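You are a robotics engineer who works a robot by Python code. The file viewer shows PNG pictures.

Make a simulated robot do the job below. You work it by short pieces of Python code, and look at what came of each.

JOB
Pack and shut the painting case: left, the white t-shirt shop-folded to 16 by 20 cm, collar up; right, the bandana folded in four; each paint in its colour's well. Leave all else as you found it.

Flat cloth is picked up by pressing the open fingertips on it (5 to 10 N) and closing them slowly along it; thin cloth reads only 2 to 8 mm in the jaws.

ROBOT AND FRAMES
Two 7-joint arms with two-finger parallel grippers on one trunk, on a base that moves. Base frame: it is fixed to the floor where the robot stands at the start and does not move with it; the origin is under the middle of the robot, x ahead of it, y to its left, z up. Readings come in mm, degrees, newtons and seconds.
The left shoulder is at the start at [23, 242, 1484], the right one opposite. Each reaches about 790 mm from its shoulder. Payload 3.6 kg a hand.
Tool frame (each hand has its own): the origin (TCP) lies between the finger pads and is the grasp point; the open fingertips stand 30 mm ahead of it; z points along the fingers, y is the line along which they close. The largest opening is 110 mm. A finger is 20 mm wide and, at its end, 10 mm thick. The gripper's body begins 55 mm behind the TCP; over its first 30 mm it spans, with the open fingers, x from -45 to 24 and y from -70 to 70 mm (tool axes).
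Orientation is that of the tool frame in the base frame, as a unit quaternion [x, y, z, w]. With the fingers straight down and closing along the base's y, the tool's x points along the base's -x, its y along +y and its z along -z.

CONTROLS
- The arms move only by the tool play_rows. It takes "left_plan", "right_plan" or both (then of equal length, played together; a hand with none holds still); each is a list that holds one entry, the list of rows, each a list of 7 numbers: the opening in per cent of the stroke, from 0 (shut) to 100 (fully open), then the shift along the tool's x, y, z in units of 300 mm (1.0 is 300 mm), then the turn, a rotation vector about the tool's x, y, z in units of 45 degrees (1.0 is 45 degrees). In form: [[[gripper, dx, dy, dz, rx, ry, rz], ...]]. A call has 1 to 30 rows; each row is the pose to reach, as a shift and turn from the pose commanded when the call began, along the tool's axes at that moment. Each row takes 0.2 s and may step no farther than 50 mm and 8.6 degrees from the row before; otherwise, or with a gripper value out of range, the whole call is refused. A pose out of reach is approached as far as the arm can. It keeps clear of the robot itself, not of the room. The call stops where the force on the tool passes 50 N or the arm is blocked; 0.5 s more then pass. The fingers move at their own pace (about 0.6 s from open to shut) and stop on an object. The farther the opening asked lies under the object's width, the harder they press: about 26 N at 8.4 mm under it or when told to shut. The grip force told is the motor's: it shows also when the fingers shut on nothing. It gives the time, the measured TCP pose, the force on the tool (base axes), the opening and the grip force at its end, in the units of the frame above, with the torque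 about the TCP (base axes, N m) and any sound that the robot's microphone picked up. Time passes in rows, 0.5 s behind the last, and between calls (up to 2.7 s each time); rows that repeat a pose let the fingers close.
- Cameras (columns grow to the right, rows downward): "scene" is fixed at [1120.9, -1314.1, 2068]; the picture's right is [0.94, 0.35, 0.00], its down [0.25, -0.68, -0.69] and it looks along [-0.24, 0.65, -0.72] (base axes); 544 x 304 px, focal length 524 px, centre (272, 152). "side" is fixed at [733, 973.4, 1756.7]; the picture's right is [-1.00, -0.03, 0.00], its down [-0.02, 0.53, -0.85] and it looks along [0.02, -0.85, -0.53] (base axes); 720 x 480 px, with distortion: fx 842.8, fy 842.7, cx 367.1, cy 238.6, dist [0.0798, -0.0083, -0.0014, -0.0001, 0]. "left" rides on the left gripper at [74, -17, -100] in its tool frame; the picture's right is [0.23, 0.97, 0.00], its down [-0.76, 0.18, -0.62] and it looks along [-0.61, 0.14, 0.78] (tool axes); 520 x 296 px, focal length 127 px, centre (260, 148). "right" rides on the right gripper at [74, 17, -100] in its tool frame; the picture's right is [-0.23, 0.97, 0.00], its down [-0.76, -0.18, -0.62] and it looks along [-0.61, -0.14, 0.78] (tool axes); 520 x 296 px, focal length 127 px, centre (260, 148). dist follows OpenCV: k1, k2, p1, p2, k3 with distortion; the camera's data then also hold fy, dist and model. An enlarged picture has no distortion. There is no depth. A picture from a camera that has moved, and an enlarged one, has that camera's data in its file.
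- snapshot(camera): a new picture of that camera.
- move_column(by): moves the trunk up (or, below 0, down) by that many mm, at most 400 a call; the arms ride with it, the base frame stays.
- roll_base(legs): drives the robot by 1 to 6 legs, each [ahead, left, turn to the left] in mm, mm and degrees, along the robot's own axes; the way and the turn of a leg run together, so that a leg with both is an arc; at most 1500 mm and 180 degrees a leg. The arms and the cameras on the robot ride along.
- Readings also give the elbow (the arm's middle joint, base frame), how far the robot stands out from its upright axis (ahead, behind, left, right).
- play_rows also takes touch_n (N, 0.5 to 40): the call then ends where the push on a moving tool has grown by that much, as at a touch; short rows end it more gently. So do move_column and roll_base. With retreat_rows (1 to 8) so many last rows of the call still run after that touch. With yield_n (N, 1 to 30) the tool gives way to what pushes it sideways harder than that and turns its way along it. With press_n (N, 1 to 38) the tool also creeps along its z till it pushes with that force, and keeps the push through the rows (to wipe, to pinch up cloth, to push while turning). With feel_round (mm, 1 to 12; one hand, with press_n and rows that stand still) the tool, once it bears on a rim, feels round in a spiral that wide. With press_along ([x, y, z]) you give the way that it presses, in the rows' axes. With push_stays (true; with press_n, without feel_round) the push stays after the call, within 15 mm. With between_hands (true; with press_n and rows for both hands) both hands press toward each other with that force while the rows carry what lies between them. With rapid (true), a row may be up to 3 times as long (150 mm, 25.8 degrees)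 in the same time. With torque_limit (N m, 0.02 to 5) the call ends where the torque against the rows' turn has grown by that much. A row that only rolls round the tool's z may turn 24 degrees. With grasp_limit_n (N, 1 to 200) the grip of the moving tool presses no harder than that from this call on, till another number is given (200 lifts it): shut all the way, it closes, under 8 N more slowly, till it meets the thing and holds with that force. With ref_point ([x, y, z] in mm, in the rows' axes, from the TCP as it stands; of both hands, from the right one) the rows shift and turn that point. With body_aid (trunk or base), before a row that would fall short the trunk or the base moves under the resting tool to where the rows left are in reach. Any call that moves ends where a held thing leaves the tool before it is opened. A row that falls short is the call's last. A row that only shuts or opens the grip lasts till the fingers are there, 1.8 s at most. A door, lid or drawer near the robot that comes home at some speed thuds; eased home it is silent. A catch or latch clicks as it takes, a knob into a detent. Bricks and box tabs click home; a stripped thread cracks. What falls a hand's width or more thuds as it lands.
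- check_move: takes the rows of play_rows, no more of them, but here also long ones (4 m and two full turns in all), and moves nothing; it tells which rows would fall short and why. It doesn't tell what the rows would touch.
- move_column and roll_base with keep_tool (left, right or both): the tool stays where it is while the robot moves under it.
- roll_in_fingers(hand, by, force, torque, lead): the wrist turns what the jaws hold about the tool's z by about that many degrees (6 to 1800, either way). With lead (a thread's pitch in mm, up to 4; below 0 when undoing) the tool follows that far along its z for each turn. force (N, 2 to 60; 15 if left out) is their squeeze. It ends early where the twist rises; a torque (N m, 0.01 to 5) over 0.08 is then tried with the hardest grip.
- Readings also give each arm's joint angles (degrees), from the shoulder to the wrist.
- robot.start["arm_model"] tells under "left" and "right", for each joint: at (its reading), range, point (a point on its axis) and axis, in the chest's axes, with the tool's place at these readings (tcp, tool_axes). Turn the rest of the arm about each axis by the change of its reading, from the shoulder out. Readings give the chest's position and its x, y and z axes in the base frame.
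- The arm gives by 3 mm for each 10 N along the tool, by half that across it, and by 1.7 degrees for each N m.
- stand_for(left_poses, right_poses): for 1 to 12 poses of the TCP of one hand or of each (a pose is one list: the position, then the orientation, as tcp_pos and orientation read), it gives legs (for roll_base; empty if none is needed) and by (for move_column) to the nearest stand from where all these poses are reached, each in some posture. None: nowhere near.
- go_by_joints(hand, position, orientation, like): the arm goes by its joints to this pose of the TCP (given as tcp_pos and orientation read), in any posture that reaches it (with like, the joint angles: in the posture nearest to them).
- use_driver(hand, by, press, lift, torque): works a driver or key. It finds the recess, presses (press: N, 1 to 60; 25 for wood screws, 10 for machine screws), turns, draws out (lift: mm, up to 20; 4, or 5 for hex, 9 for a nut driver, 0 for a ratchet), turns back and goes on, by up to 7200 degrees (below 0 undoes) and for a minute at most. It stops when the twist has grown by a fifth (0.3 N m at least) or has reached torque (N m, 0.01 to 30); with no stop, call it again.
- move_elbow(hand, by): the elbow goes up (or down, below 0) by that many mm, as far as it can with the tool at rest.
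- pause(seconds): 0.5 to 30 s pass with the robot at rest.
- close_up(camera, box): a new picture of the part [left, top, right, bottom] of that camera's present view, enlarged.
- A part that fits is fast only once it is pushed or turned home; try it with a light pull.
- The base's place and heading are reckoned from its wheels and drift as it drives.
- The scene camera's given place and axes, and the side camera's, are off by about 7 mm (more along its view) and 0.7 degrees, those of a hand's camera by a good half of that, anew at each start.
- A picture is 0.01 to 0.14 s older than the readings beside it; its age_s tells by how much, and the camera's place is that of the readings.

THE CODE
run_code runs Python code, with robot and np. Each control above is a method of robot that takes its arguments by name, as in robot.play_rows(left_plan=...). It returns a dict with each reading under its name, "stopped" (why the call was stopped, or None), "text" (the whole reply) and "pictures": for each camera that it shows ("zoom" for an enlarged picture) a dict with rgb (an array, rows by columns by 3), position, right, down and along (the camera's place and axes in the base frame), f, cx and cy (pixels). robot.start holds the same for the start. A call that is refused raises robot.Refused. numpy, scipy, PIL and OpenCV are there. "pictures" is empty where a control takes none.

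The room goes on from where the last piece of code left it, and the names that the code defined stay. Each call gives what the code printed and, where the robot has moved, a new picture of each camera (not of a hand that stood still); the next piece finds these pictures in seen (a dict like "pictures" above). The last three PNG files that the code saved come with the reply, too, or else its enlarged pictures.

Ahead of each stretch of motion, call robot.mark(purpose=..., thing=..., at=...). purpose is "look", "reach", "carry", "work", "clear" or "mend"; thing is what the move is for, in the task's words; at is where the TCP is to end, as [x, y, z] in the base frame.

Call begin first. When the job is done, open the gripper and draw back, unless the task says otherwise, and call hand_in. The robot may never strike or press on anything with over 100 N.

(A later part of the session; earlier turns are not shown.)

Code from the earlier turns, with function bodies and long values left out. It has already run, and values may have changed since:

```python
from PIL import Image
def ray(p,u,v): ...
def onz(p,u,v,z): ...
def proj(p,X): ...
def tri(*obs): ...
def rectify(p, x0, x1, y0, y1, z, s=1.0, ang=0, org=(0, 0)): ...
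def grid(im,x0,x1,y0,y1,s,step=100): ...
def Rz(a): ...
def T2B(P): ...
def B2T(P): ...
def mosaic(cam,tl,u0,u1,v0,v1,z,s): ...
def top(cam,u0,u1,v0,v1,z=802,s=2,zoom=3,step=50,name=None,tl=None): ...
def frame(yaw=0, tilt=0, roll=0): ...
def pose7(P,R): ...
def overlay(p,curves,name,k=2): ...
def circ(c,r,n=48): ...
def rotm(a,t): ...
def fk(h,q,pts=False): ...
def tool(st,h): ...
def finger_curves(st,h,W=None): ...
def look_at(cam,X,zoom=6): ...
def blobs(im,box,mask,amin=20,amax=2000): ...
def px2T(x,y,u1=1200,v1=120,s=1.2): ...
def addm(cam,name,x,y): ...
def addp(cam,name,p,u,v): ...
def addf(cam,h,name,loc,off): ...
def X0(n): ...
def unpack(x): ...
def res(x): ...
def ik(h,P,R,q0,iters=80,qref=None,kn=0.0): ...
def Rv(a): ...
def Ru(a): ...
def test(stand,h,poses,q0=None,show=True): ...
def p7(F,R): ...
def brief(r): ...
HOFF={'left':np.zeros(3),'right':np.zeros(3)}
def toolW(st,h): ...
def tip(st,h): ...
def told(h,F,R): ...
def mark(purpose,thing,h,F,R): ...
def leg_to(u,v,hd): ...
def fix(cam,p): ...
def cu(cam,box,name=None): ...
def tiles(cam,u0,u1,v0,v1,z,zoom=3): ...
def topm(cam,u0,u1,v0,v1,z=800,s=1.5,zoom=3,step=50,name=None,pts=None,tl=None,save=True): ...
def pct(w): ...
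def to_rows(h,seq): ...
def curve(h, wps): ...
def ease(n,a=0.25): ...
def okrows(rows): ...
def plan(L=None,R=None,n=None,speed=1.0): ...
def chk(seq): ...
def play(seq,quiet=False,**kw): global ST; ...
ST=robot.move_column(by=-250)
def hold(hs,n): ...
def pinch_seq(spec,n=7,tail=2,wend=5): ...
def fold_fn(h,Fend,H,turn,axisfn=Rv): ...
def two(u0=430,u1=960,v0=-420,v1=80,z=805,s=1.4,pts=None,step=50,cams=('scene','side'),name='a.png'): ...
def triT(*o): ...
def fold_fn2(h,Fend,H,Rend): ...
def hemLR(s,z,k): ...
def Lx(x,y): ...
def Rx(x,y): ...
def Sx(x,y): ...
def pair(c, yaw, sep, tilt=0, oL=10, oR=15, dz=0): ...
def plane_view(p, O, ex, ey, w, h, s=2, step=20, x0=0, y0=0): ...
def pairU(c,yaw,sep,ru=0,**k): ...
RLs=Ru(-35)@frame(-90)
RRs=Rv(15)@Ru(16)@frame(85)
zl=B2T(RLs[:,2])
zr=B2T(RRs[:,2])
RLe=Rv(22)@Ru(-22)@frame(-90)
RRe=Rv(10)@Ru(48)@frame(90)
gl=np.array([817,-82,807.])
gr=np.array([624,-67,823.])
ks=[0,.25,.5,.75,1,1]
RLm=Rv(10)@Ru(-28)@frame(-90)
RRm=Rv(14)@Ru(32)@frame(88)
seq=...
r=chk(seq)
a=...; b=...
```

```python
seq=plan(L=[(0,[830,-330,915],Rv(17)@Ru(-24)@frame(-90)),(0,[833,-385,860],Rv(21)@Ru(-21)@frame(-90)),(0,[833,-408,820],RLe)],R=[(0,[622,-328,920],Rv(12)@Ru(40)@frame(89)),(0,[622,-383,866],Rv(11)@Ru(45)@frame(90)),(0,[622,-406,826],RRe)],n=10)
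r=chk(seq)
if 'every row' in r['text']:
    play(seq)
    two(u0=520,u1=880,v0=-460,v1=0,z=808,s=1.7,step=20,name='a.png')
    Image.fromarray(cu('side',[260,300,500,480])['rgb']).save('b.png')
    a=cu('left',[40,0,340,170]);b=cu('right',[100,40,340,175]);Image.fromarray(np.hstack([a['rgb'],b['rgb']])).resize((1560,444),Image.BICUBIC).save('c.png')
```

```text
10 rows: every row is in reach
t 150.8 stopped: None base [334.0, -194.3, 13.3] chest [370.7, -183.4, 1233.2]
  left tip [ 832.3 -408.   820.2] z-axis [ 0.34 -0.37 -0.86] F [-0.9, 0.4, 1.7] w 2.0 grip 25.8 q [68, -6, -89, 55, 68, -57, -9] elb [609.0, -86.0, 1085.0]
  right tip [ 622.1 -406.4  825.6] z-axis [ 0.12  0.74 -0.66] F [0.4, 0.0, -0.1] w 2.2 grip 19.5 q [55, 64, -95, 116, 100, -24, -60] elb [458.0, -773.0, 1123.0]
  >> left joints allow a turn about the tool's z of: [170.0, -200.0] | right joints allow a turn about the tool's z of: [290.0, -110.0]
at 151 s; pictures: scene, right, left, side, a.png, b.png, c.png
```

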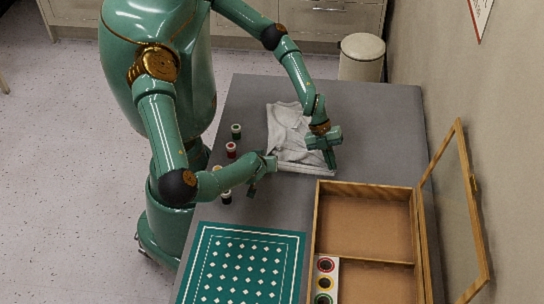

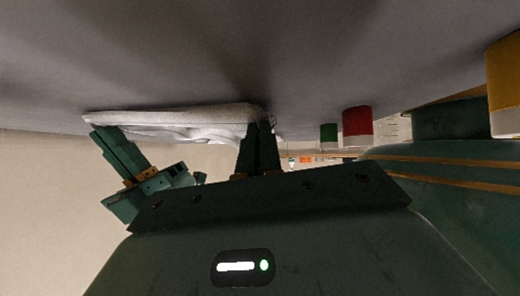

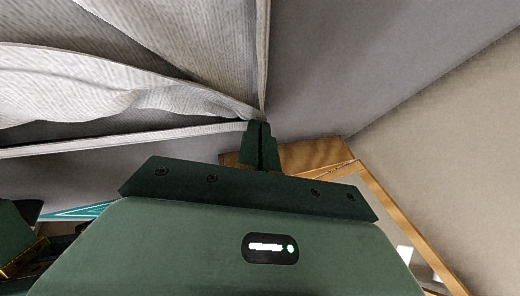

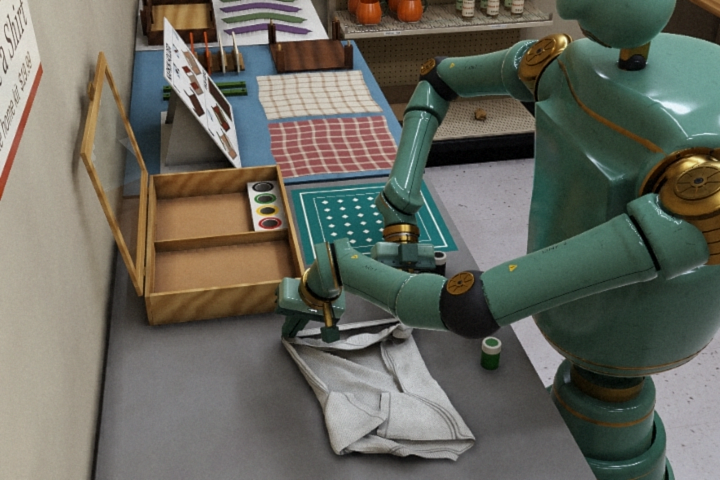

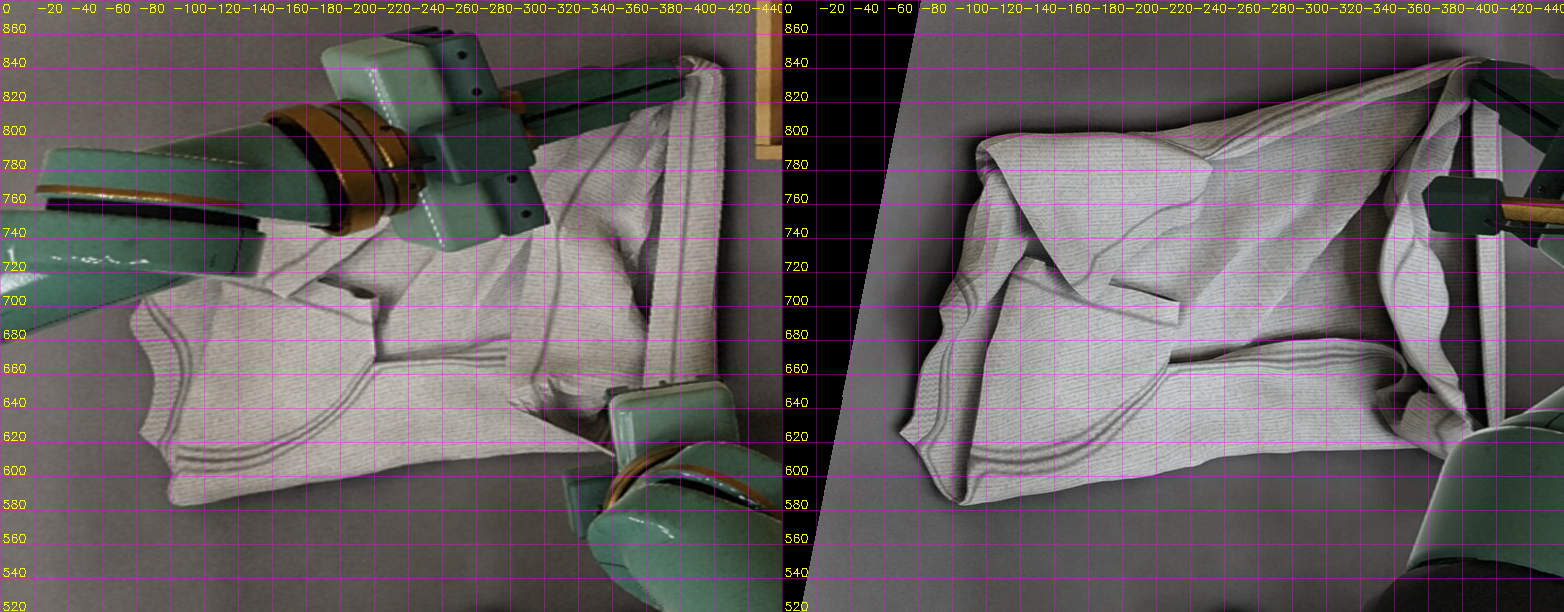

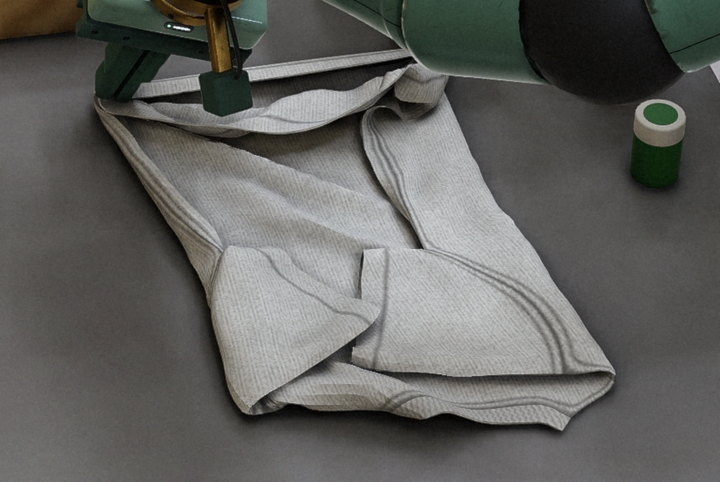

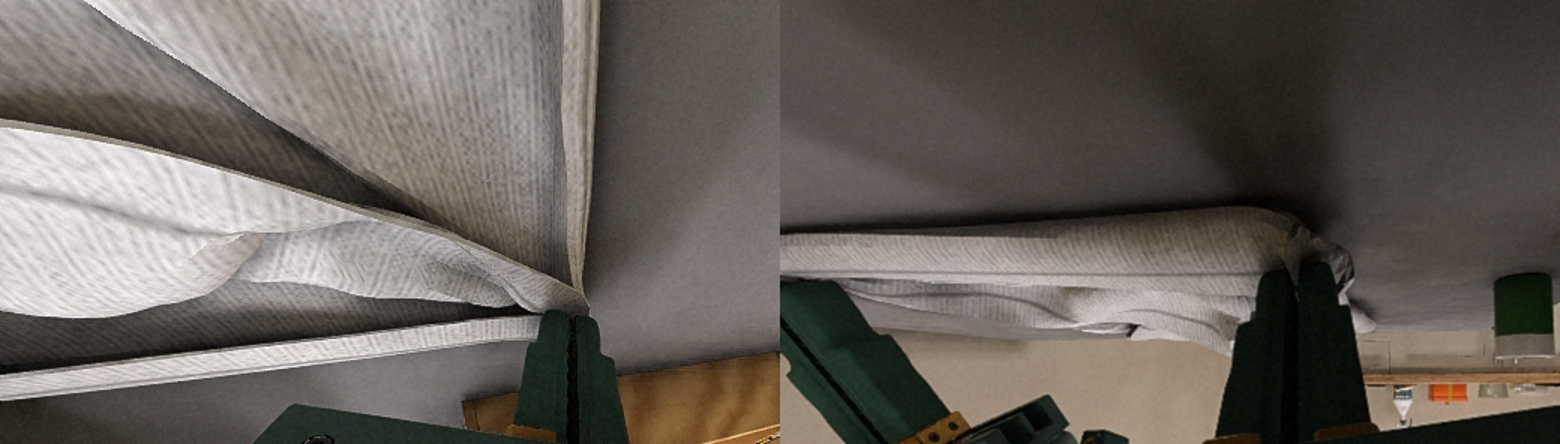

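```python
FR,RR=tip(ST,'right');z=B2T(RR[:,2])
seq={'right':[(14,FR,RR),(24,FR+[0,-2,0],RR),(26,FR+[-2,-14,4],RR),(26,FR+[-4,-30,20],Ru(-3)@RR),(26,FR+[-2,-36,45],Ru(-8)@RR),(26,FR+[4,-28,68],Ru(-14)@RR),(26,FR+[8,-20,78],Ru(-18)@RR)]}
r=chk(seq)
if 'every row' in r['text']:
    play(seq)
    pc=fix('scene',cu('scene',[250,125,340,180]));pr=fix('right',cu('right',[160,60,340,170]));pl=fix('left',cu('left',[20,20,220,150]));ps=fix('side',cu('side',[350,300,470,380]))
    Image.fromarray(np.hstack([pr['rgb'],pl['rgb']])).resize((1560,444),Image.BICUBIC).save('c.png')
    Image.fromarray(pc['rgb']).resize((1088,608),Image.BICUBIC).save('b.png');Image.fromarray(ps['rgb']).save('a.png')
```

```text
7 rows: every row is in reach
t 153.4 stopped: None base [334.0, -194.3, 13.3] chest [370.7, -183.5, 1233.2]
  left tip [ 832.6 -408.3  820. ] z-axis [ 0.34 -0.37 -0.86] F [-0.6, 0.2, 1.5] w 2.0 grip 25.8 q [68, -6, -89, 55, 68, -57, -9] elb [609.0, -86.0, 1085.0]
  right tip [ 630.8 -426.2  903.5] z-axis [ 0.12  0.5  -0.86] F [0.1, -0.4, -0.3] w 24.4 grip 0.0 q [72, 66, -93, 132, 86, -55, -16] elb [473.0, -780.0, 1167.0]
  >> right joints allow a turn about the tool's z of: [180.0, -150.0]
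at 154 s; pictures: scene, right, side, c.png, b.png, a.png
```

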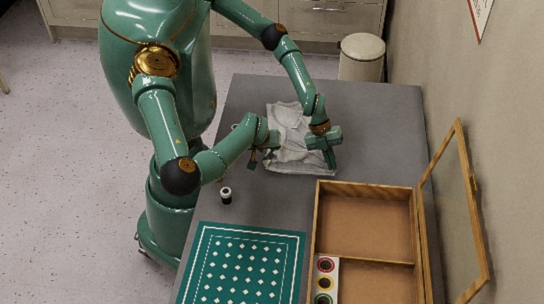

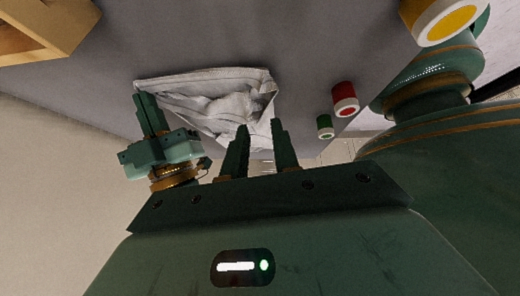

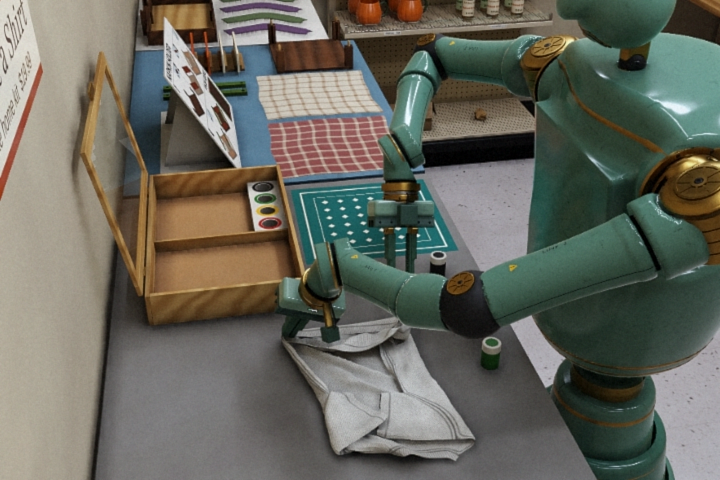

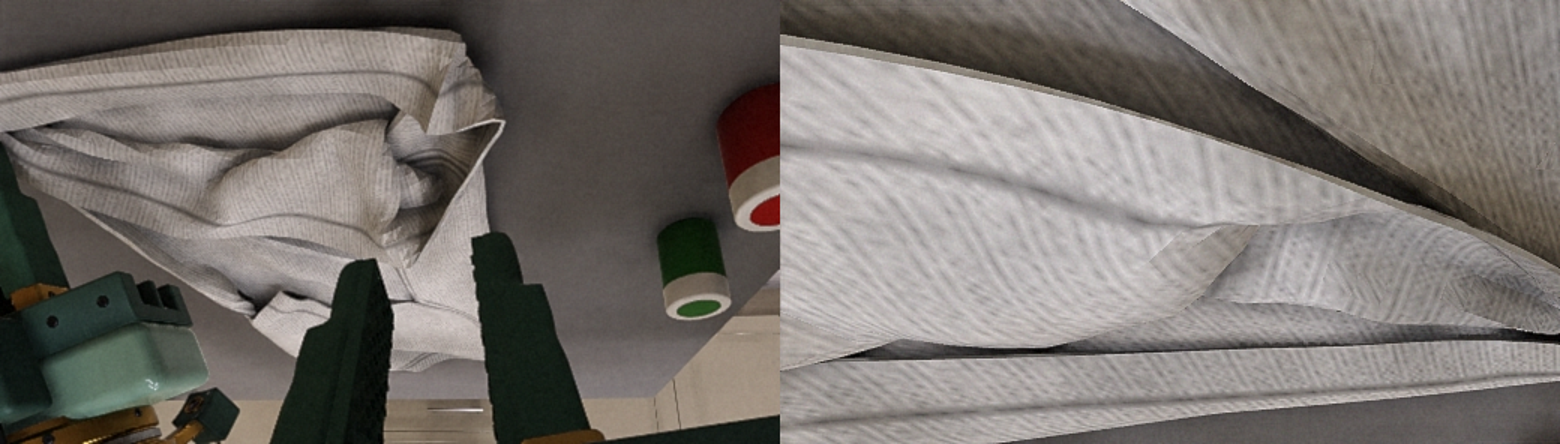

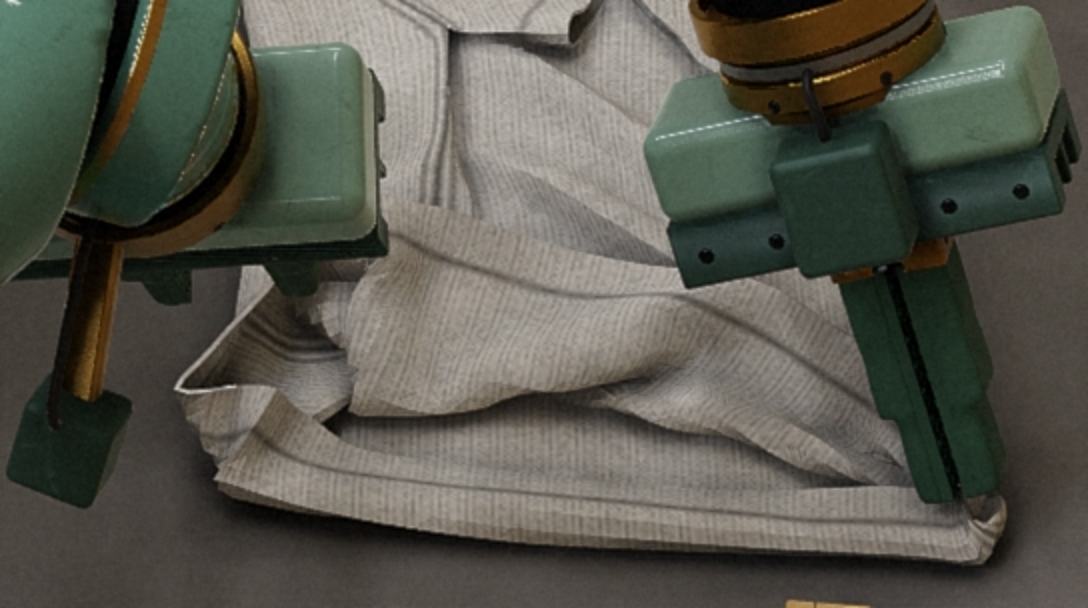

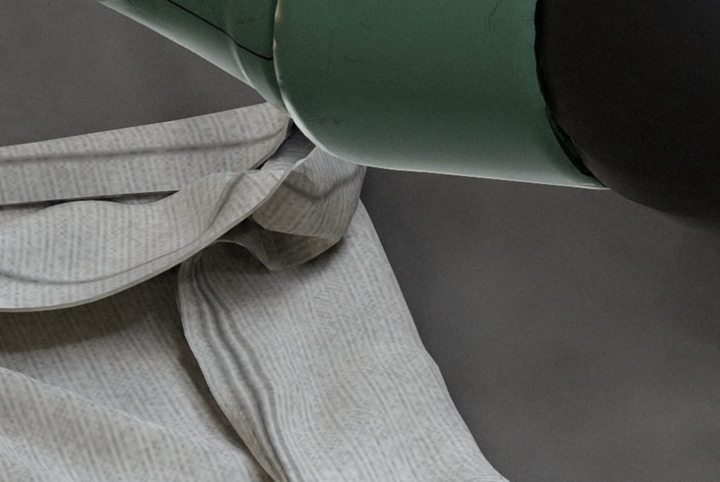

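```python
pr2=fix('right',cu('right',[235,70,295,130]));Image.fromarray(pr2['rgb']).resize((1040,592),Image.BICUBIC).save('a.png')
A=tri((pc,177/2,388/2),(pr,503/1.5,122/1.5));print('outer corner',B2T(A[0]).round(1),A[1])
for nm,s_,r_ in [('rim mid',(255,310),(460,185)),('rim mid2',(255,310),(445,210)),('rim mid3',(255,310),(475,165)),('pleat',(275,390),(430,135)),('back hem corner',(390,203),(380,258))]:
    print(nm,triT((pc,s_[0]/2,s_[1]/2),(pr,r_[0]/1.5,r_[1]/1.5)))
print('inner corner',triT((pr,410/1.5,265/1.5),(ps,255,222)),triT((pr,410/1.5,265/1.5),(ps,310,150)))
```

```text
outer corner [ 608.2 -414.1  839.4] [3.1, 3.1]
rim mid (array([ 626.5, -372.5,  830.8]), [3.3, 3.3])
rim mid2 (array([ 629.5, -399.9,  861.9]), [1.6, 1.6])
rim mid3 (array([ 622.2, -338.2,  792.6]), [4.8, 4.8])
pleat (array([ 635.4, -408. ,  836. ]), [2.4, 2.4])
back hem corner (array([ 664.8, -347.7,  852.3]), [5.3, 5.3])
inner corner (array([ 659.5, -331.1,  841.5]), [1.9, 1.9]) (array([ 647.7, -348. ,  853. ]), [6.0, 6.0])
at 156 s; pictures: a.png
```

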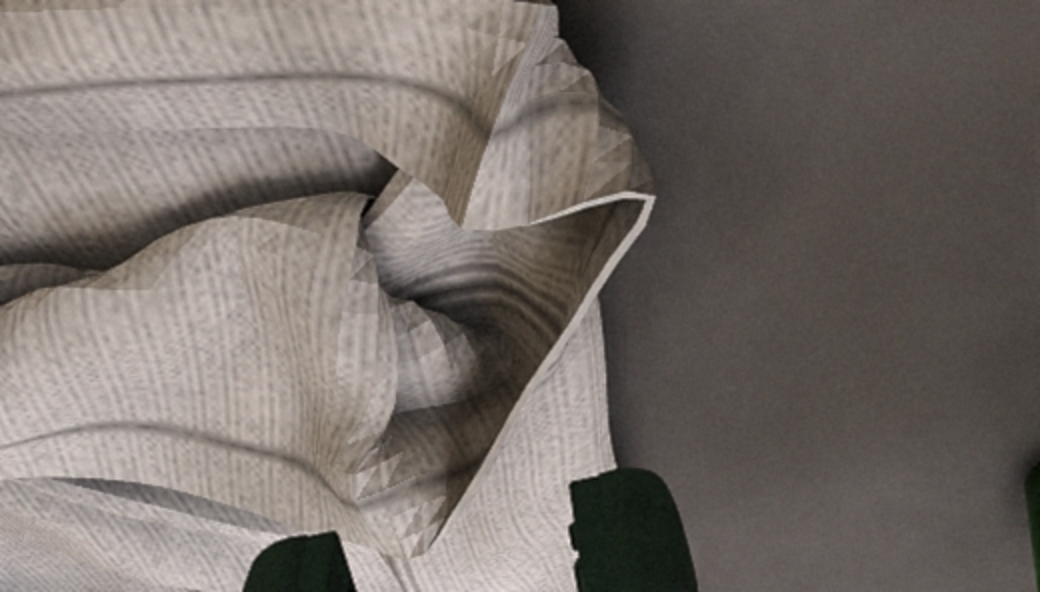

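```python
RRs=Ru(8)@frame(60,0);gr=np.array([625,-386,825.]);zr=B2T(RRs[:,2])
seq=plan(R=[(20,gr-zr*35,RRs),(20,gr-zr*6,RRs)]);r=chk(seq)
if 'every row' in r['text']:
    mark('mend','white t-shirt','right',gr,RRs);play(seq)
    Image.fromarray(cu('right',[200,80,320,160])['rgb']).resize((1040,592),Image.BICUBIC).save('a.png')
    Image.fromarray(cu('scene',[250,125,340,180])['rgb']).resize((1088,608),Image.BICUBIC).save('b.png')
```

```text
7 rows: every row is in reach
t 159.9 stopped: None base [334.0, -194.3, 13.3] chest [370.6, -183.6, 1233.6]
  left tip [ 832.6 -408.3  820.1] z-axis [ 0.34 -0.37 -0.86] F [-0.7, 0.2, 1.3] w 2.0 grip 25.9 q [68, -6, -89, 55, 68, -57, -10] elb [608.0, -87.0, 1086.0]
  right tip [ 624.3 -387.1  830.9] z-axis [ 0.    0.14 -0.99] F [0.1, 0.0, 0.0] w 21.6 grip 0.1 q [74, 40, -102, 121, 86, -82, 49] elb [573.0, -685.0, 1131.0]
  >> right joints allow a turn about the tool's z of: [120.0, -220.0]
at 160 s; pictures: scene, right, side, a.png, b.png
```

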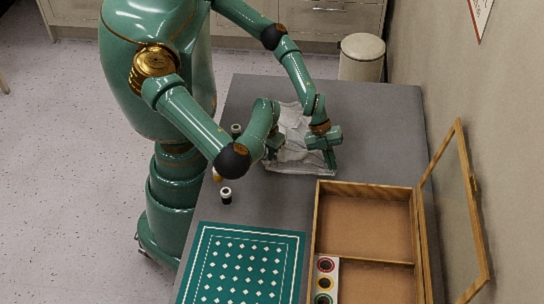

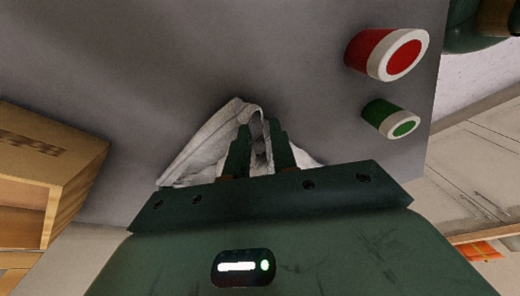

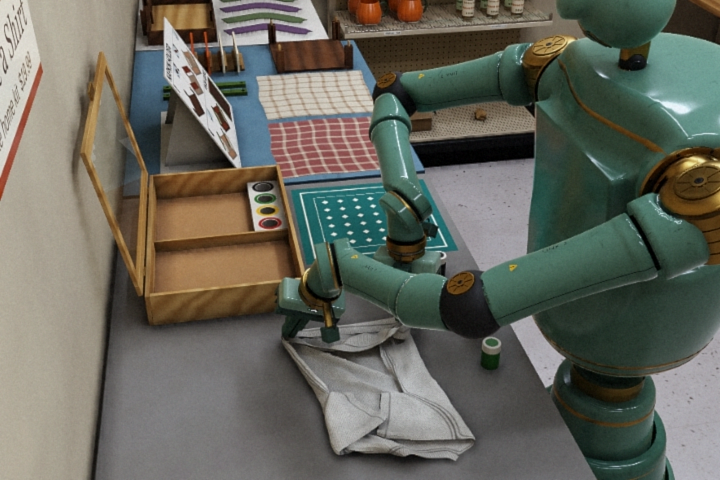

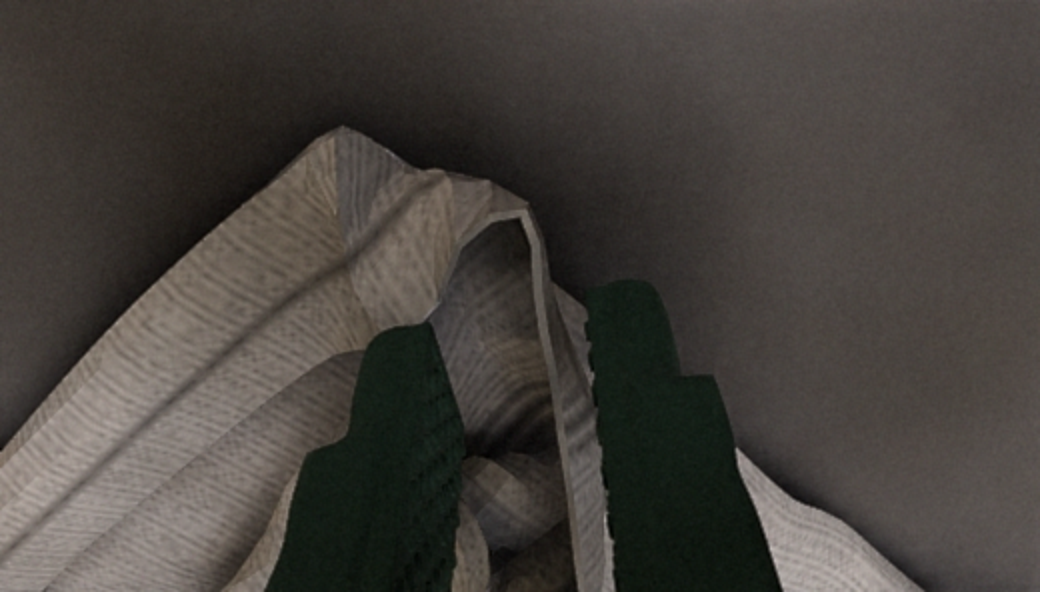

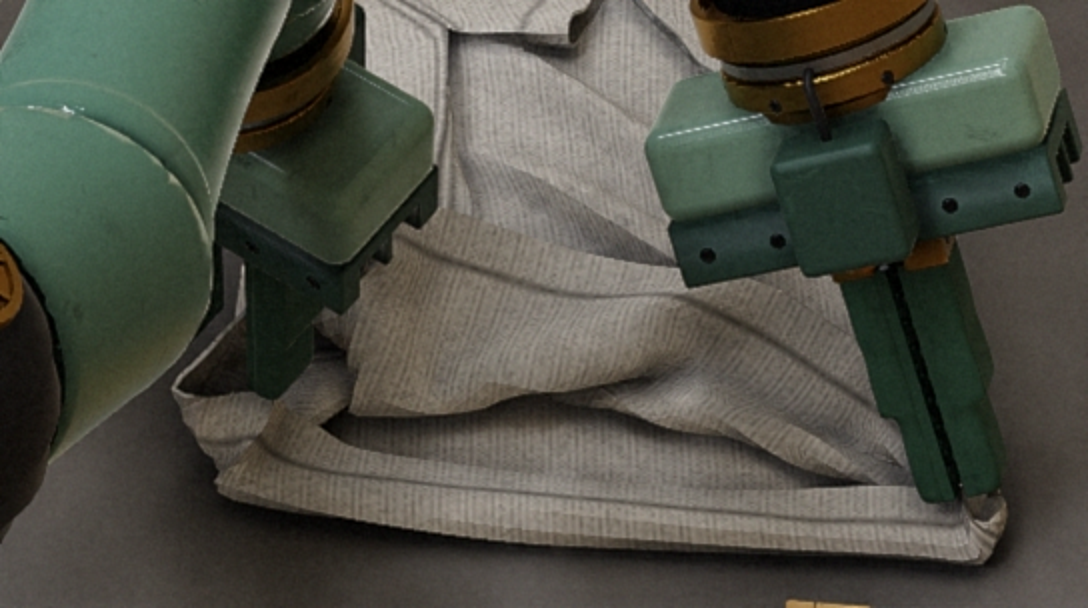

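```python
F,R=tip(ST,'right');yv=B2T(R[:,1])
play({'right':[(10,F+yv*2+[0,0,-2],R),(0,F+yv*3+[0,0,-3],R),(0,F+yv*3+[0,0,-3],R)]})
if ST['right_gripper_width']>0.5:
    RR1=Ru(18)@frame(88);RL1=Rv(18)@Ru(-24)@frame(-90)
    seq=plan(L=[(0,[835,-395,875],Rv(20)@Ru(-23)@frame(-90)),(0,[838,-360,945],RL1)],R=[(0,[595,-385,880],Ru(12)@frame(75)),(0,[566,-360,948],RR1)],n=9);r=chk(seq)
    if 'every row' in r['text']:
        play(seq)
        Image.fromarray(cu('scene',[235,85,365,175])['rgb']).resize((1088,608),Image.BICUBIC).save('b.png')
        Image.fromarray(cu('side',[260,270,520,480])['rgb']).save('a.png')
        a=cu('left',[0,0,340,190]);b=cu('right',[60,30,340,190]);Image.fromarray(np.hstack([a['rgb'],b['rgb']])).resize((1560,444),Image.BICUBIC).save('c.png')
```

```text
t 161.0 stopped: None base [334.0, -194.3, 13.3] chest [370.6, -183.3, 1233.6]
  left tip [ 832.7 -408.   819.9] z-axis [ 0.35 -0.37 -0.86] F [-0.5, 0.2, 1.6] w 2.0 grip 25.7 q [68, -6, -89, 55, 68, -57, -10] elb [608.0, -87.0, 1086.0]
  right tip [ 622.2 -384.9  828.4] z-axis [ 0.    0.14 -0.99] F [0.2, -0.2, 0.1] w 1.8 grip 26.1 q [74, 40, -102, 121, 85, -82, 49] elb [573.0, -684.0, 1129.0]
  >> right joints allow a turn about the tool's z of: [120.0, -220.0]
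9 rows: every row is in reach
t 163.1 stopped: None base [334.0, -194.3, 13.3] chest [370.7, -183.3, 1232.9]
  left tip [ 837.7 -359.8  944.6] z-axis [ 0.28 -0.41 -0.87] F [-1.1, -0.3, 1.2] w 2.0 grip 25.9 q [79, 7, -83, 76, 85, -73, -3] elb [639.0, -13.0, 1144.0]
  right tip [ 566.4 -360.7  947.6] z-axis [ 0.    0.31 -0.95] F [1.0, -0.1, -0.1] w 1.8 grip 26.1 q [85, 47, -96, 142, 95, -82, 32] elb [567.0, -713.0, 1181.0]
  >> left joints allow a turn about the tool's z of: [160.0, -180.0] | right joints allow a turn about the tool's z of: [140.0, -200.0]
at 164 s; pictures: scene, right, left, side, b.png, a.png, c.png
```

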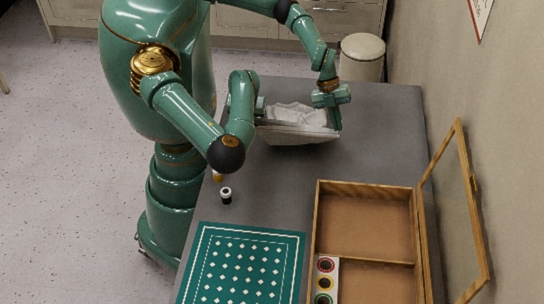

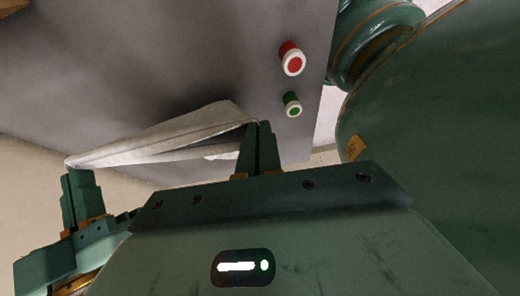

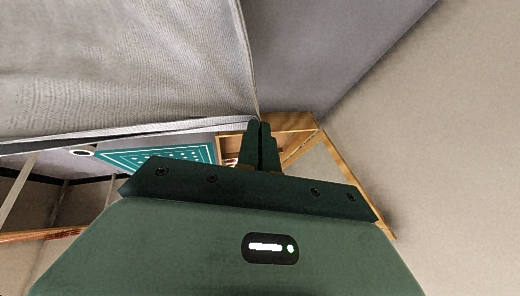

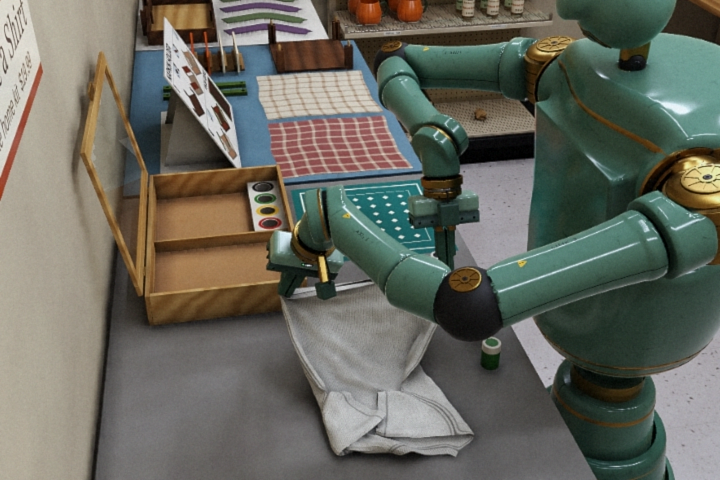

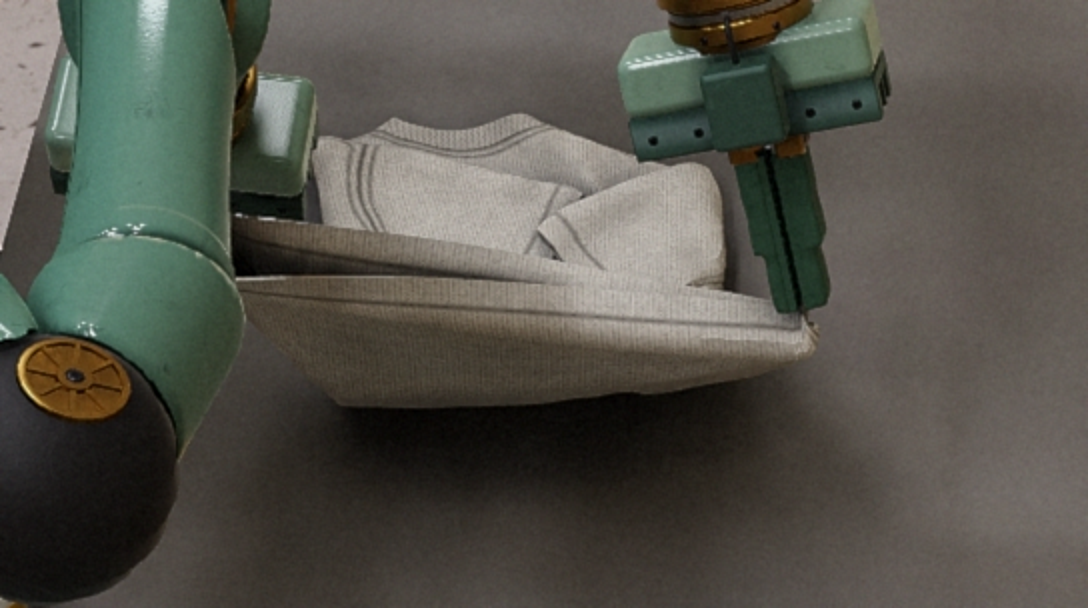

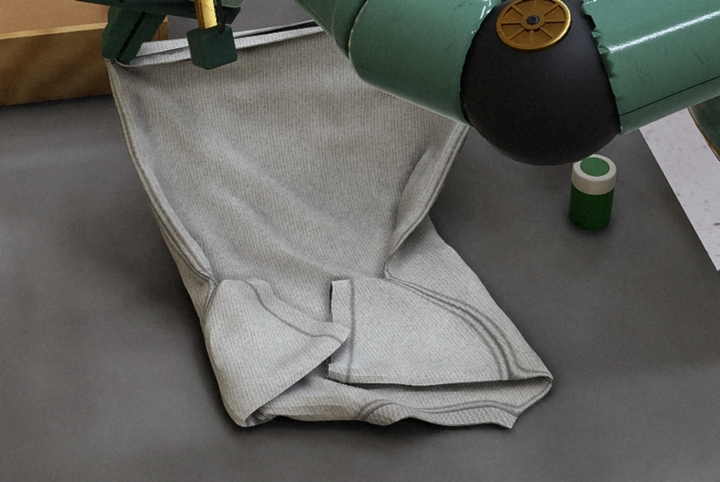

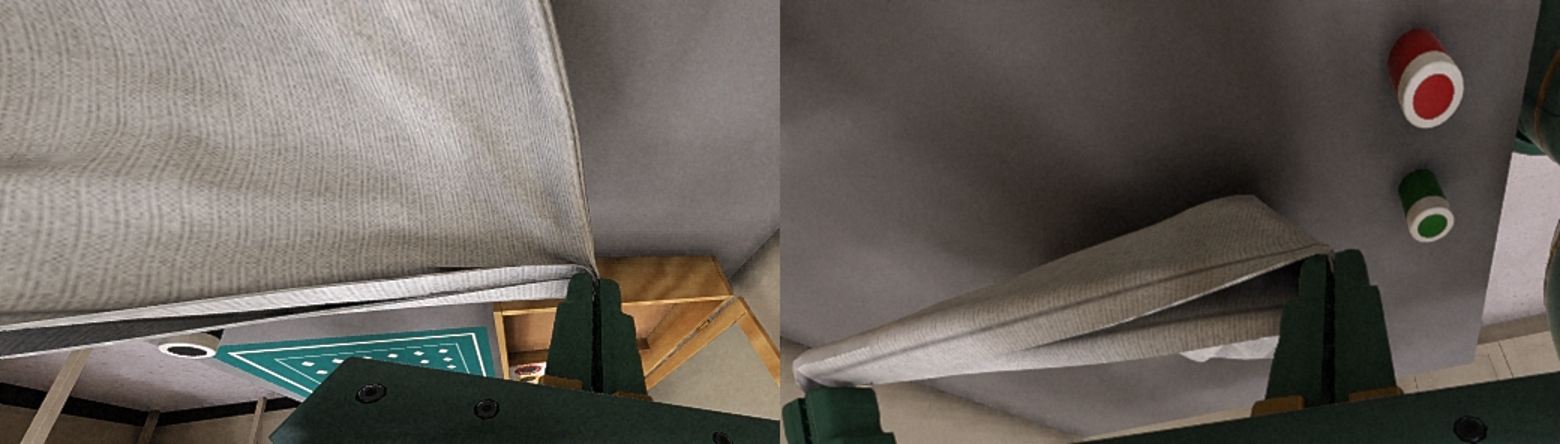

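```python
print(HOFF)
brief(ST)
p=cu('side',[0,0,720,480]); p2=cu('scene',[0,0,544,304])
```

```text
{'left': array([ 2.92094846, -1.12358696, -2.08794162]), 'right': array([ 3.62180676, -7.84914544, -3.29778259])}
t 163.1 stopped: None base [334.0, -194.3, 13.3] chest [370.7, -183.3, 1232.9]
  left tip [ 837.7 -359.8  944.6] z-axis [ 0.28 -0.41 -0.87] F [-1.1, -0.3, 1.2] w 2.0 grip 25.9 q [79, 7, -83, 76, 85, -73, -3] elb [639.0, -13.0, 1144.0]
  right tip [ 566.4 -360.7  947.6] z-axis [ 0.    0.31 -0.95] F [1.0, -0.1, -0.1] w 1.8 grip 26.1 q [85, 47, -96, 142, 95, -82, 32] elb [567.0, -713.0, 1181.0]
  >> left joints allow a turn about the tool's z of: [160.0, -180.0] | right joints allow a turn about the tool's z of: [140.0, -200.0]
at 164 s; pictures: 546_zoom.png, 547_zoom.png
```

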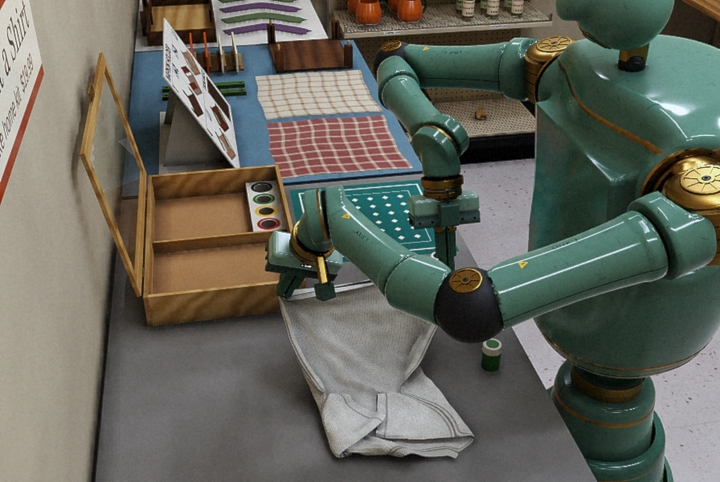

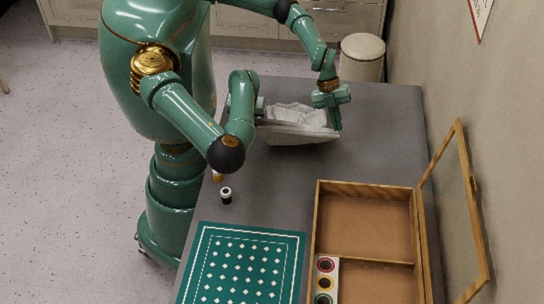

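```python
p=cu('side',[255,255,495,475]); p2=cu('left',[100,0,420,296]); p3=cu('right',[100,0,420,296])
```

```text
at 164 s; pictures: 548_zoom.png, 549_zoom.png, 550_zoom.png
```

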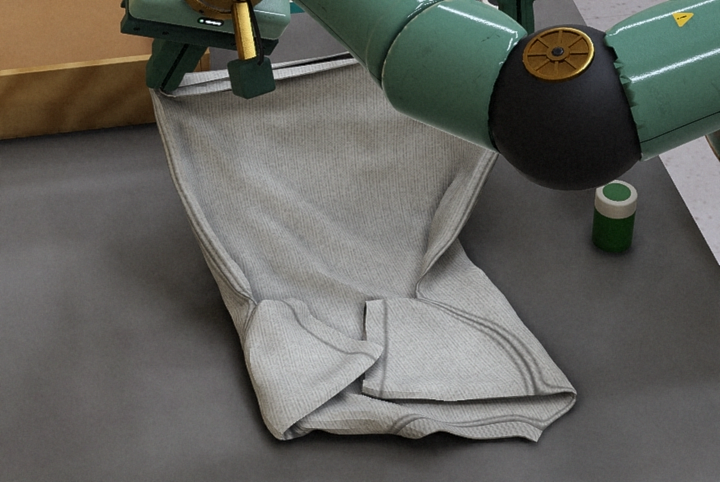

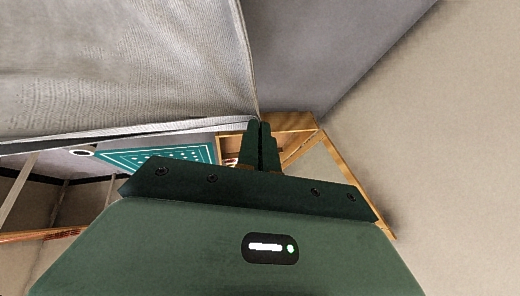

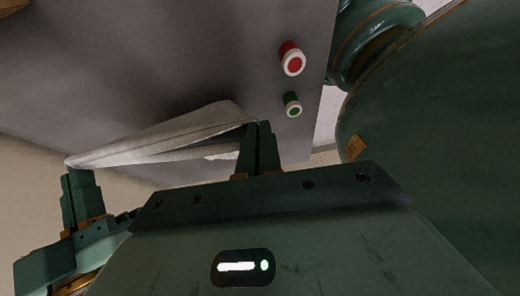

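```python
FL,RL=tip(ST,'left');FR,RR=tip(ST,'right')
for a,ve in((-30,-440),(-35,-445),(-38,-450)):
    RL2=Rv(20)@Ru(a)@frame(-90);RR2=Ru(12)@frame(88)
    seq=plan(L=[(0,[832,-405,885],Rv(19)@Ru((a-24)/2)@frame(-90)),(0,[826,ve,808],RL2)],R=[(0,[561,-405,885],Ru(15)@frame(88)),(0,[556,ve,808],RR2)],n=10)
    chk(seq)
```

```text
10 rows: every row is in reach
10 rows: every row is in reach
10 rows: every row is in reach
at 164 s; pictures: scene, side
```

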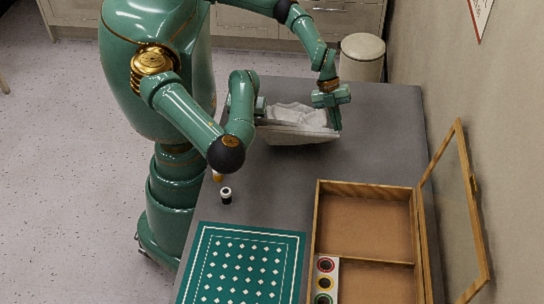

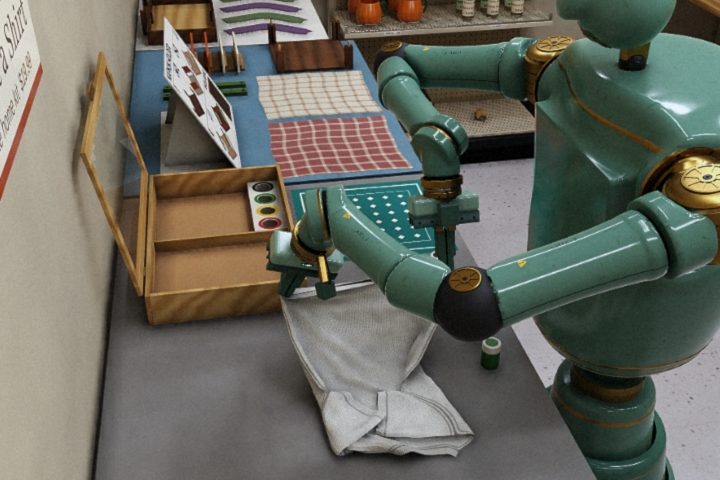

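```python
RL2=Rv(20)@Ru(-30)@frame(-90);RR2=Ru(12)@frame(88)
seq=plan(L=[(0,[832,-405,885],Rv(19)@Ru(-27)@frame(-90)),(0,[826,-445,810],RL2)],R=[(0,[561,-405,885],Ru(15)@frame(88)),(0,[556,-445,808],RR2)],n=10)
r=chk(seq)
if 'every row' in r['text']:
    mark('mend','white t-shirt','right',[556,-445,808],RR2)
    play(seq)
    p=cu('side',[255,235,515,480])
    two(u0=480,u1=900,v0=-490,v1=0,z=805,s=1.4)
```

```text
10 rows: every row is in reach
t 165.9 stopped: None base [334.0, -194.3, 13.3] chest [370.4, -183.4, 1233.0]
  left tip [ 826.3 -445.6  811.2] z-axis [ 0.3  -0.5  -0.81] F [-1.0, 0.4, 4.1] w 2.0 grip 25.8 q [64, -11, -85, 47, 71, -47, -23] elb [595.0, -109.0, 1074.0]
  right tip [ 555.1 -445.6  808.3] z-axis [-0.    0.21 -0.98] F [0.7, 0.0, 0.1] w 1.8 grip 25.9 q [66, 57, -104, 132, 71, -73, 15] elb [499.0, -752.0, 1126.0]
  >> left joints allow a turn about the tool's z of: [150.0, -210.0] | right joints allow a turn about the tool's z of: [160.0, -200.0]
at 166 s; pictures: scene, right, left, side, a.png
```

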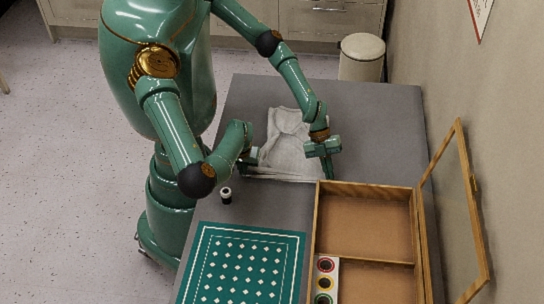

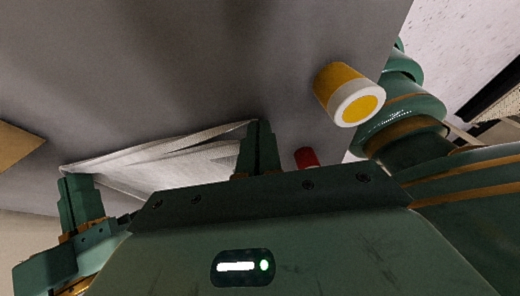

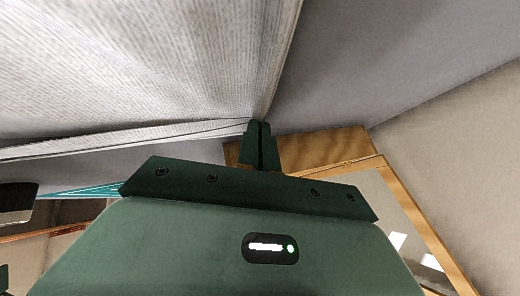

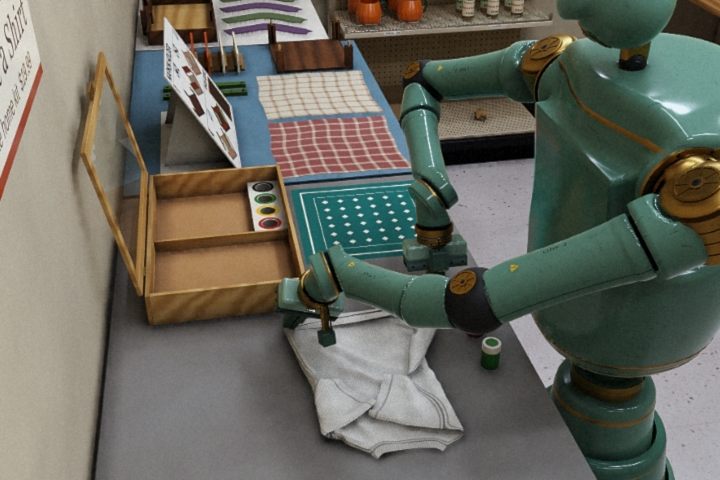

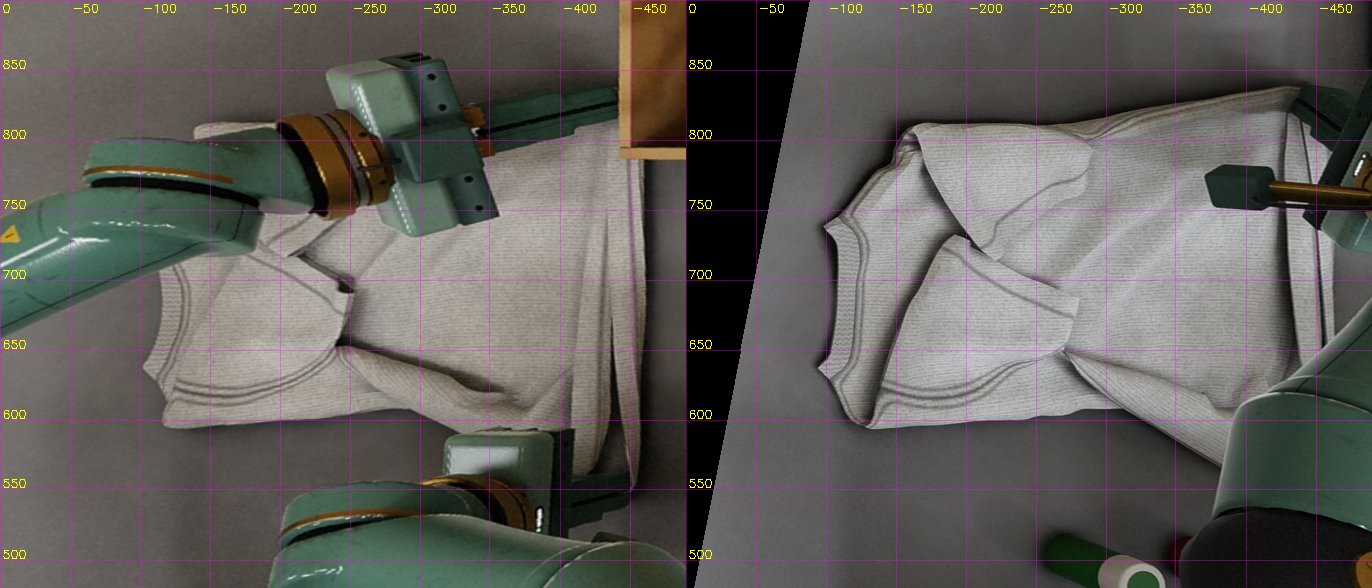

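```python
p=cu('scene',[235,135,335,195]); p=cu('side',[275,285,445,365]); p=cu('right',[30,90,290,230])
```

```text
at 166 s; pictures: 567_zoom.png, 568_zoom.png, 569_zoom.png
```

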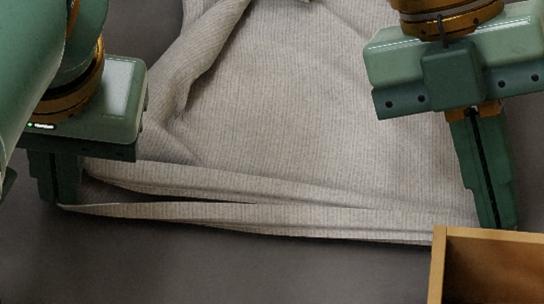

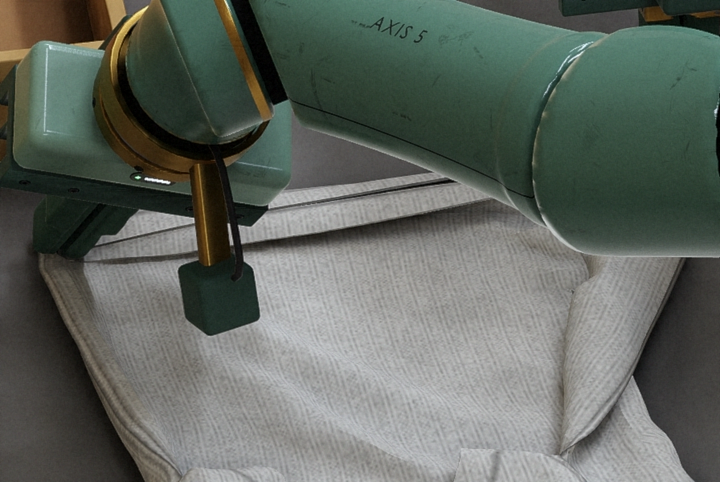

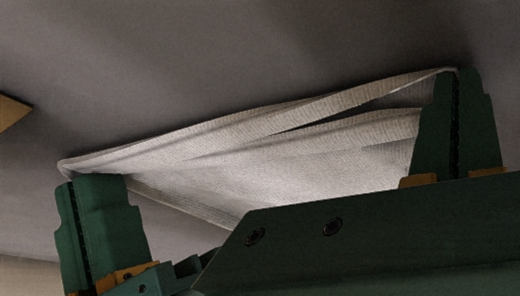

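```python
FL,RL=tip(ST,'left');FR,RR=tip(ST,'right')
RL3=Rv(20)@Ru(-25)@frame(-90);RR3=Ru(12)@frame(88)
seq={'left':[(10,FL+[-1,0,-3],RL),(12,FL+[-1,-3,-2],RL),(12,FL+[-1,-9,4],RL),(12,FL+[0,-14,18],RL),(16,FL+[0,-14,42],Rv(20)@Ru(-28)@frame(-90)),(22,FL+[0,-4,72],RL3),(26,FL+[0,12,98],RL3),(26,FL+[0,22,108],RL3)],
     'right':[(10,FR+[2,0,-1],RR),(12,FR+[2,-3,0],RR),(12,FR+[2,-10,6],RR),(12,FR+[2,-17,20],RR),(16,FR+[3,-22,44],RR),(22,FR+[5,-22,74],RR),(26,FR+[8,-20,100],RR),(26,FR+[10,-18,110],RR)]}
r=chk(seq)
if 'every row' in r['text']:
    mark('clear','white t-shirt','right',seq['right'][-1][1],RR)
    play(seq)
    p=cu('side',[255,235,515,480])
    two(u0=480,u1=900,v0=-490,v1=0,z=805,s=1.4)
```

```text
8 rows: every row is in reach
t 168.1 stopped: None base [334.0, -194.3, 13.3] chest [370.6, -183.5, 1233.5]
  left tip [ 827.  -424.3  919.1] z-axis [ 0.3  -0.42 -0.85] F [0.0, 0.0, 1.1] w 26.0 grip 0.1 q [76, -4, -84, 66, 78, -69, -4] elb [629.0, -72.0, 1127.0]
  right tip [ 565.  -463.6  918.2] z-axis [-0.    0.21 -0.98] F [0.0, -0.4, -0.1] w 26.0 grip 0.1 q [81, 66, -98, 144, 95, -84, 16] elb [485.0, -777.0, 1187.0]
  >> left joints allow a turn about the tool's z of: [170.0, -180.0] | right joints allow a turn about the tool's z of: [150.0, -180.0]
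at 168 s; pictures: scene, right, left, side, a.png
```

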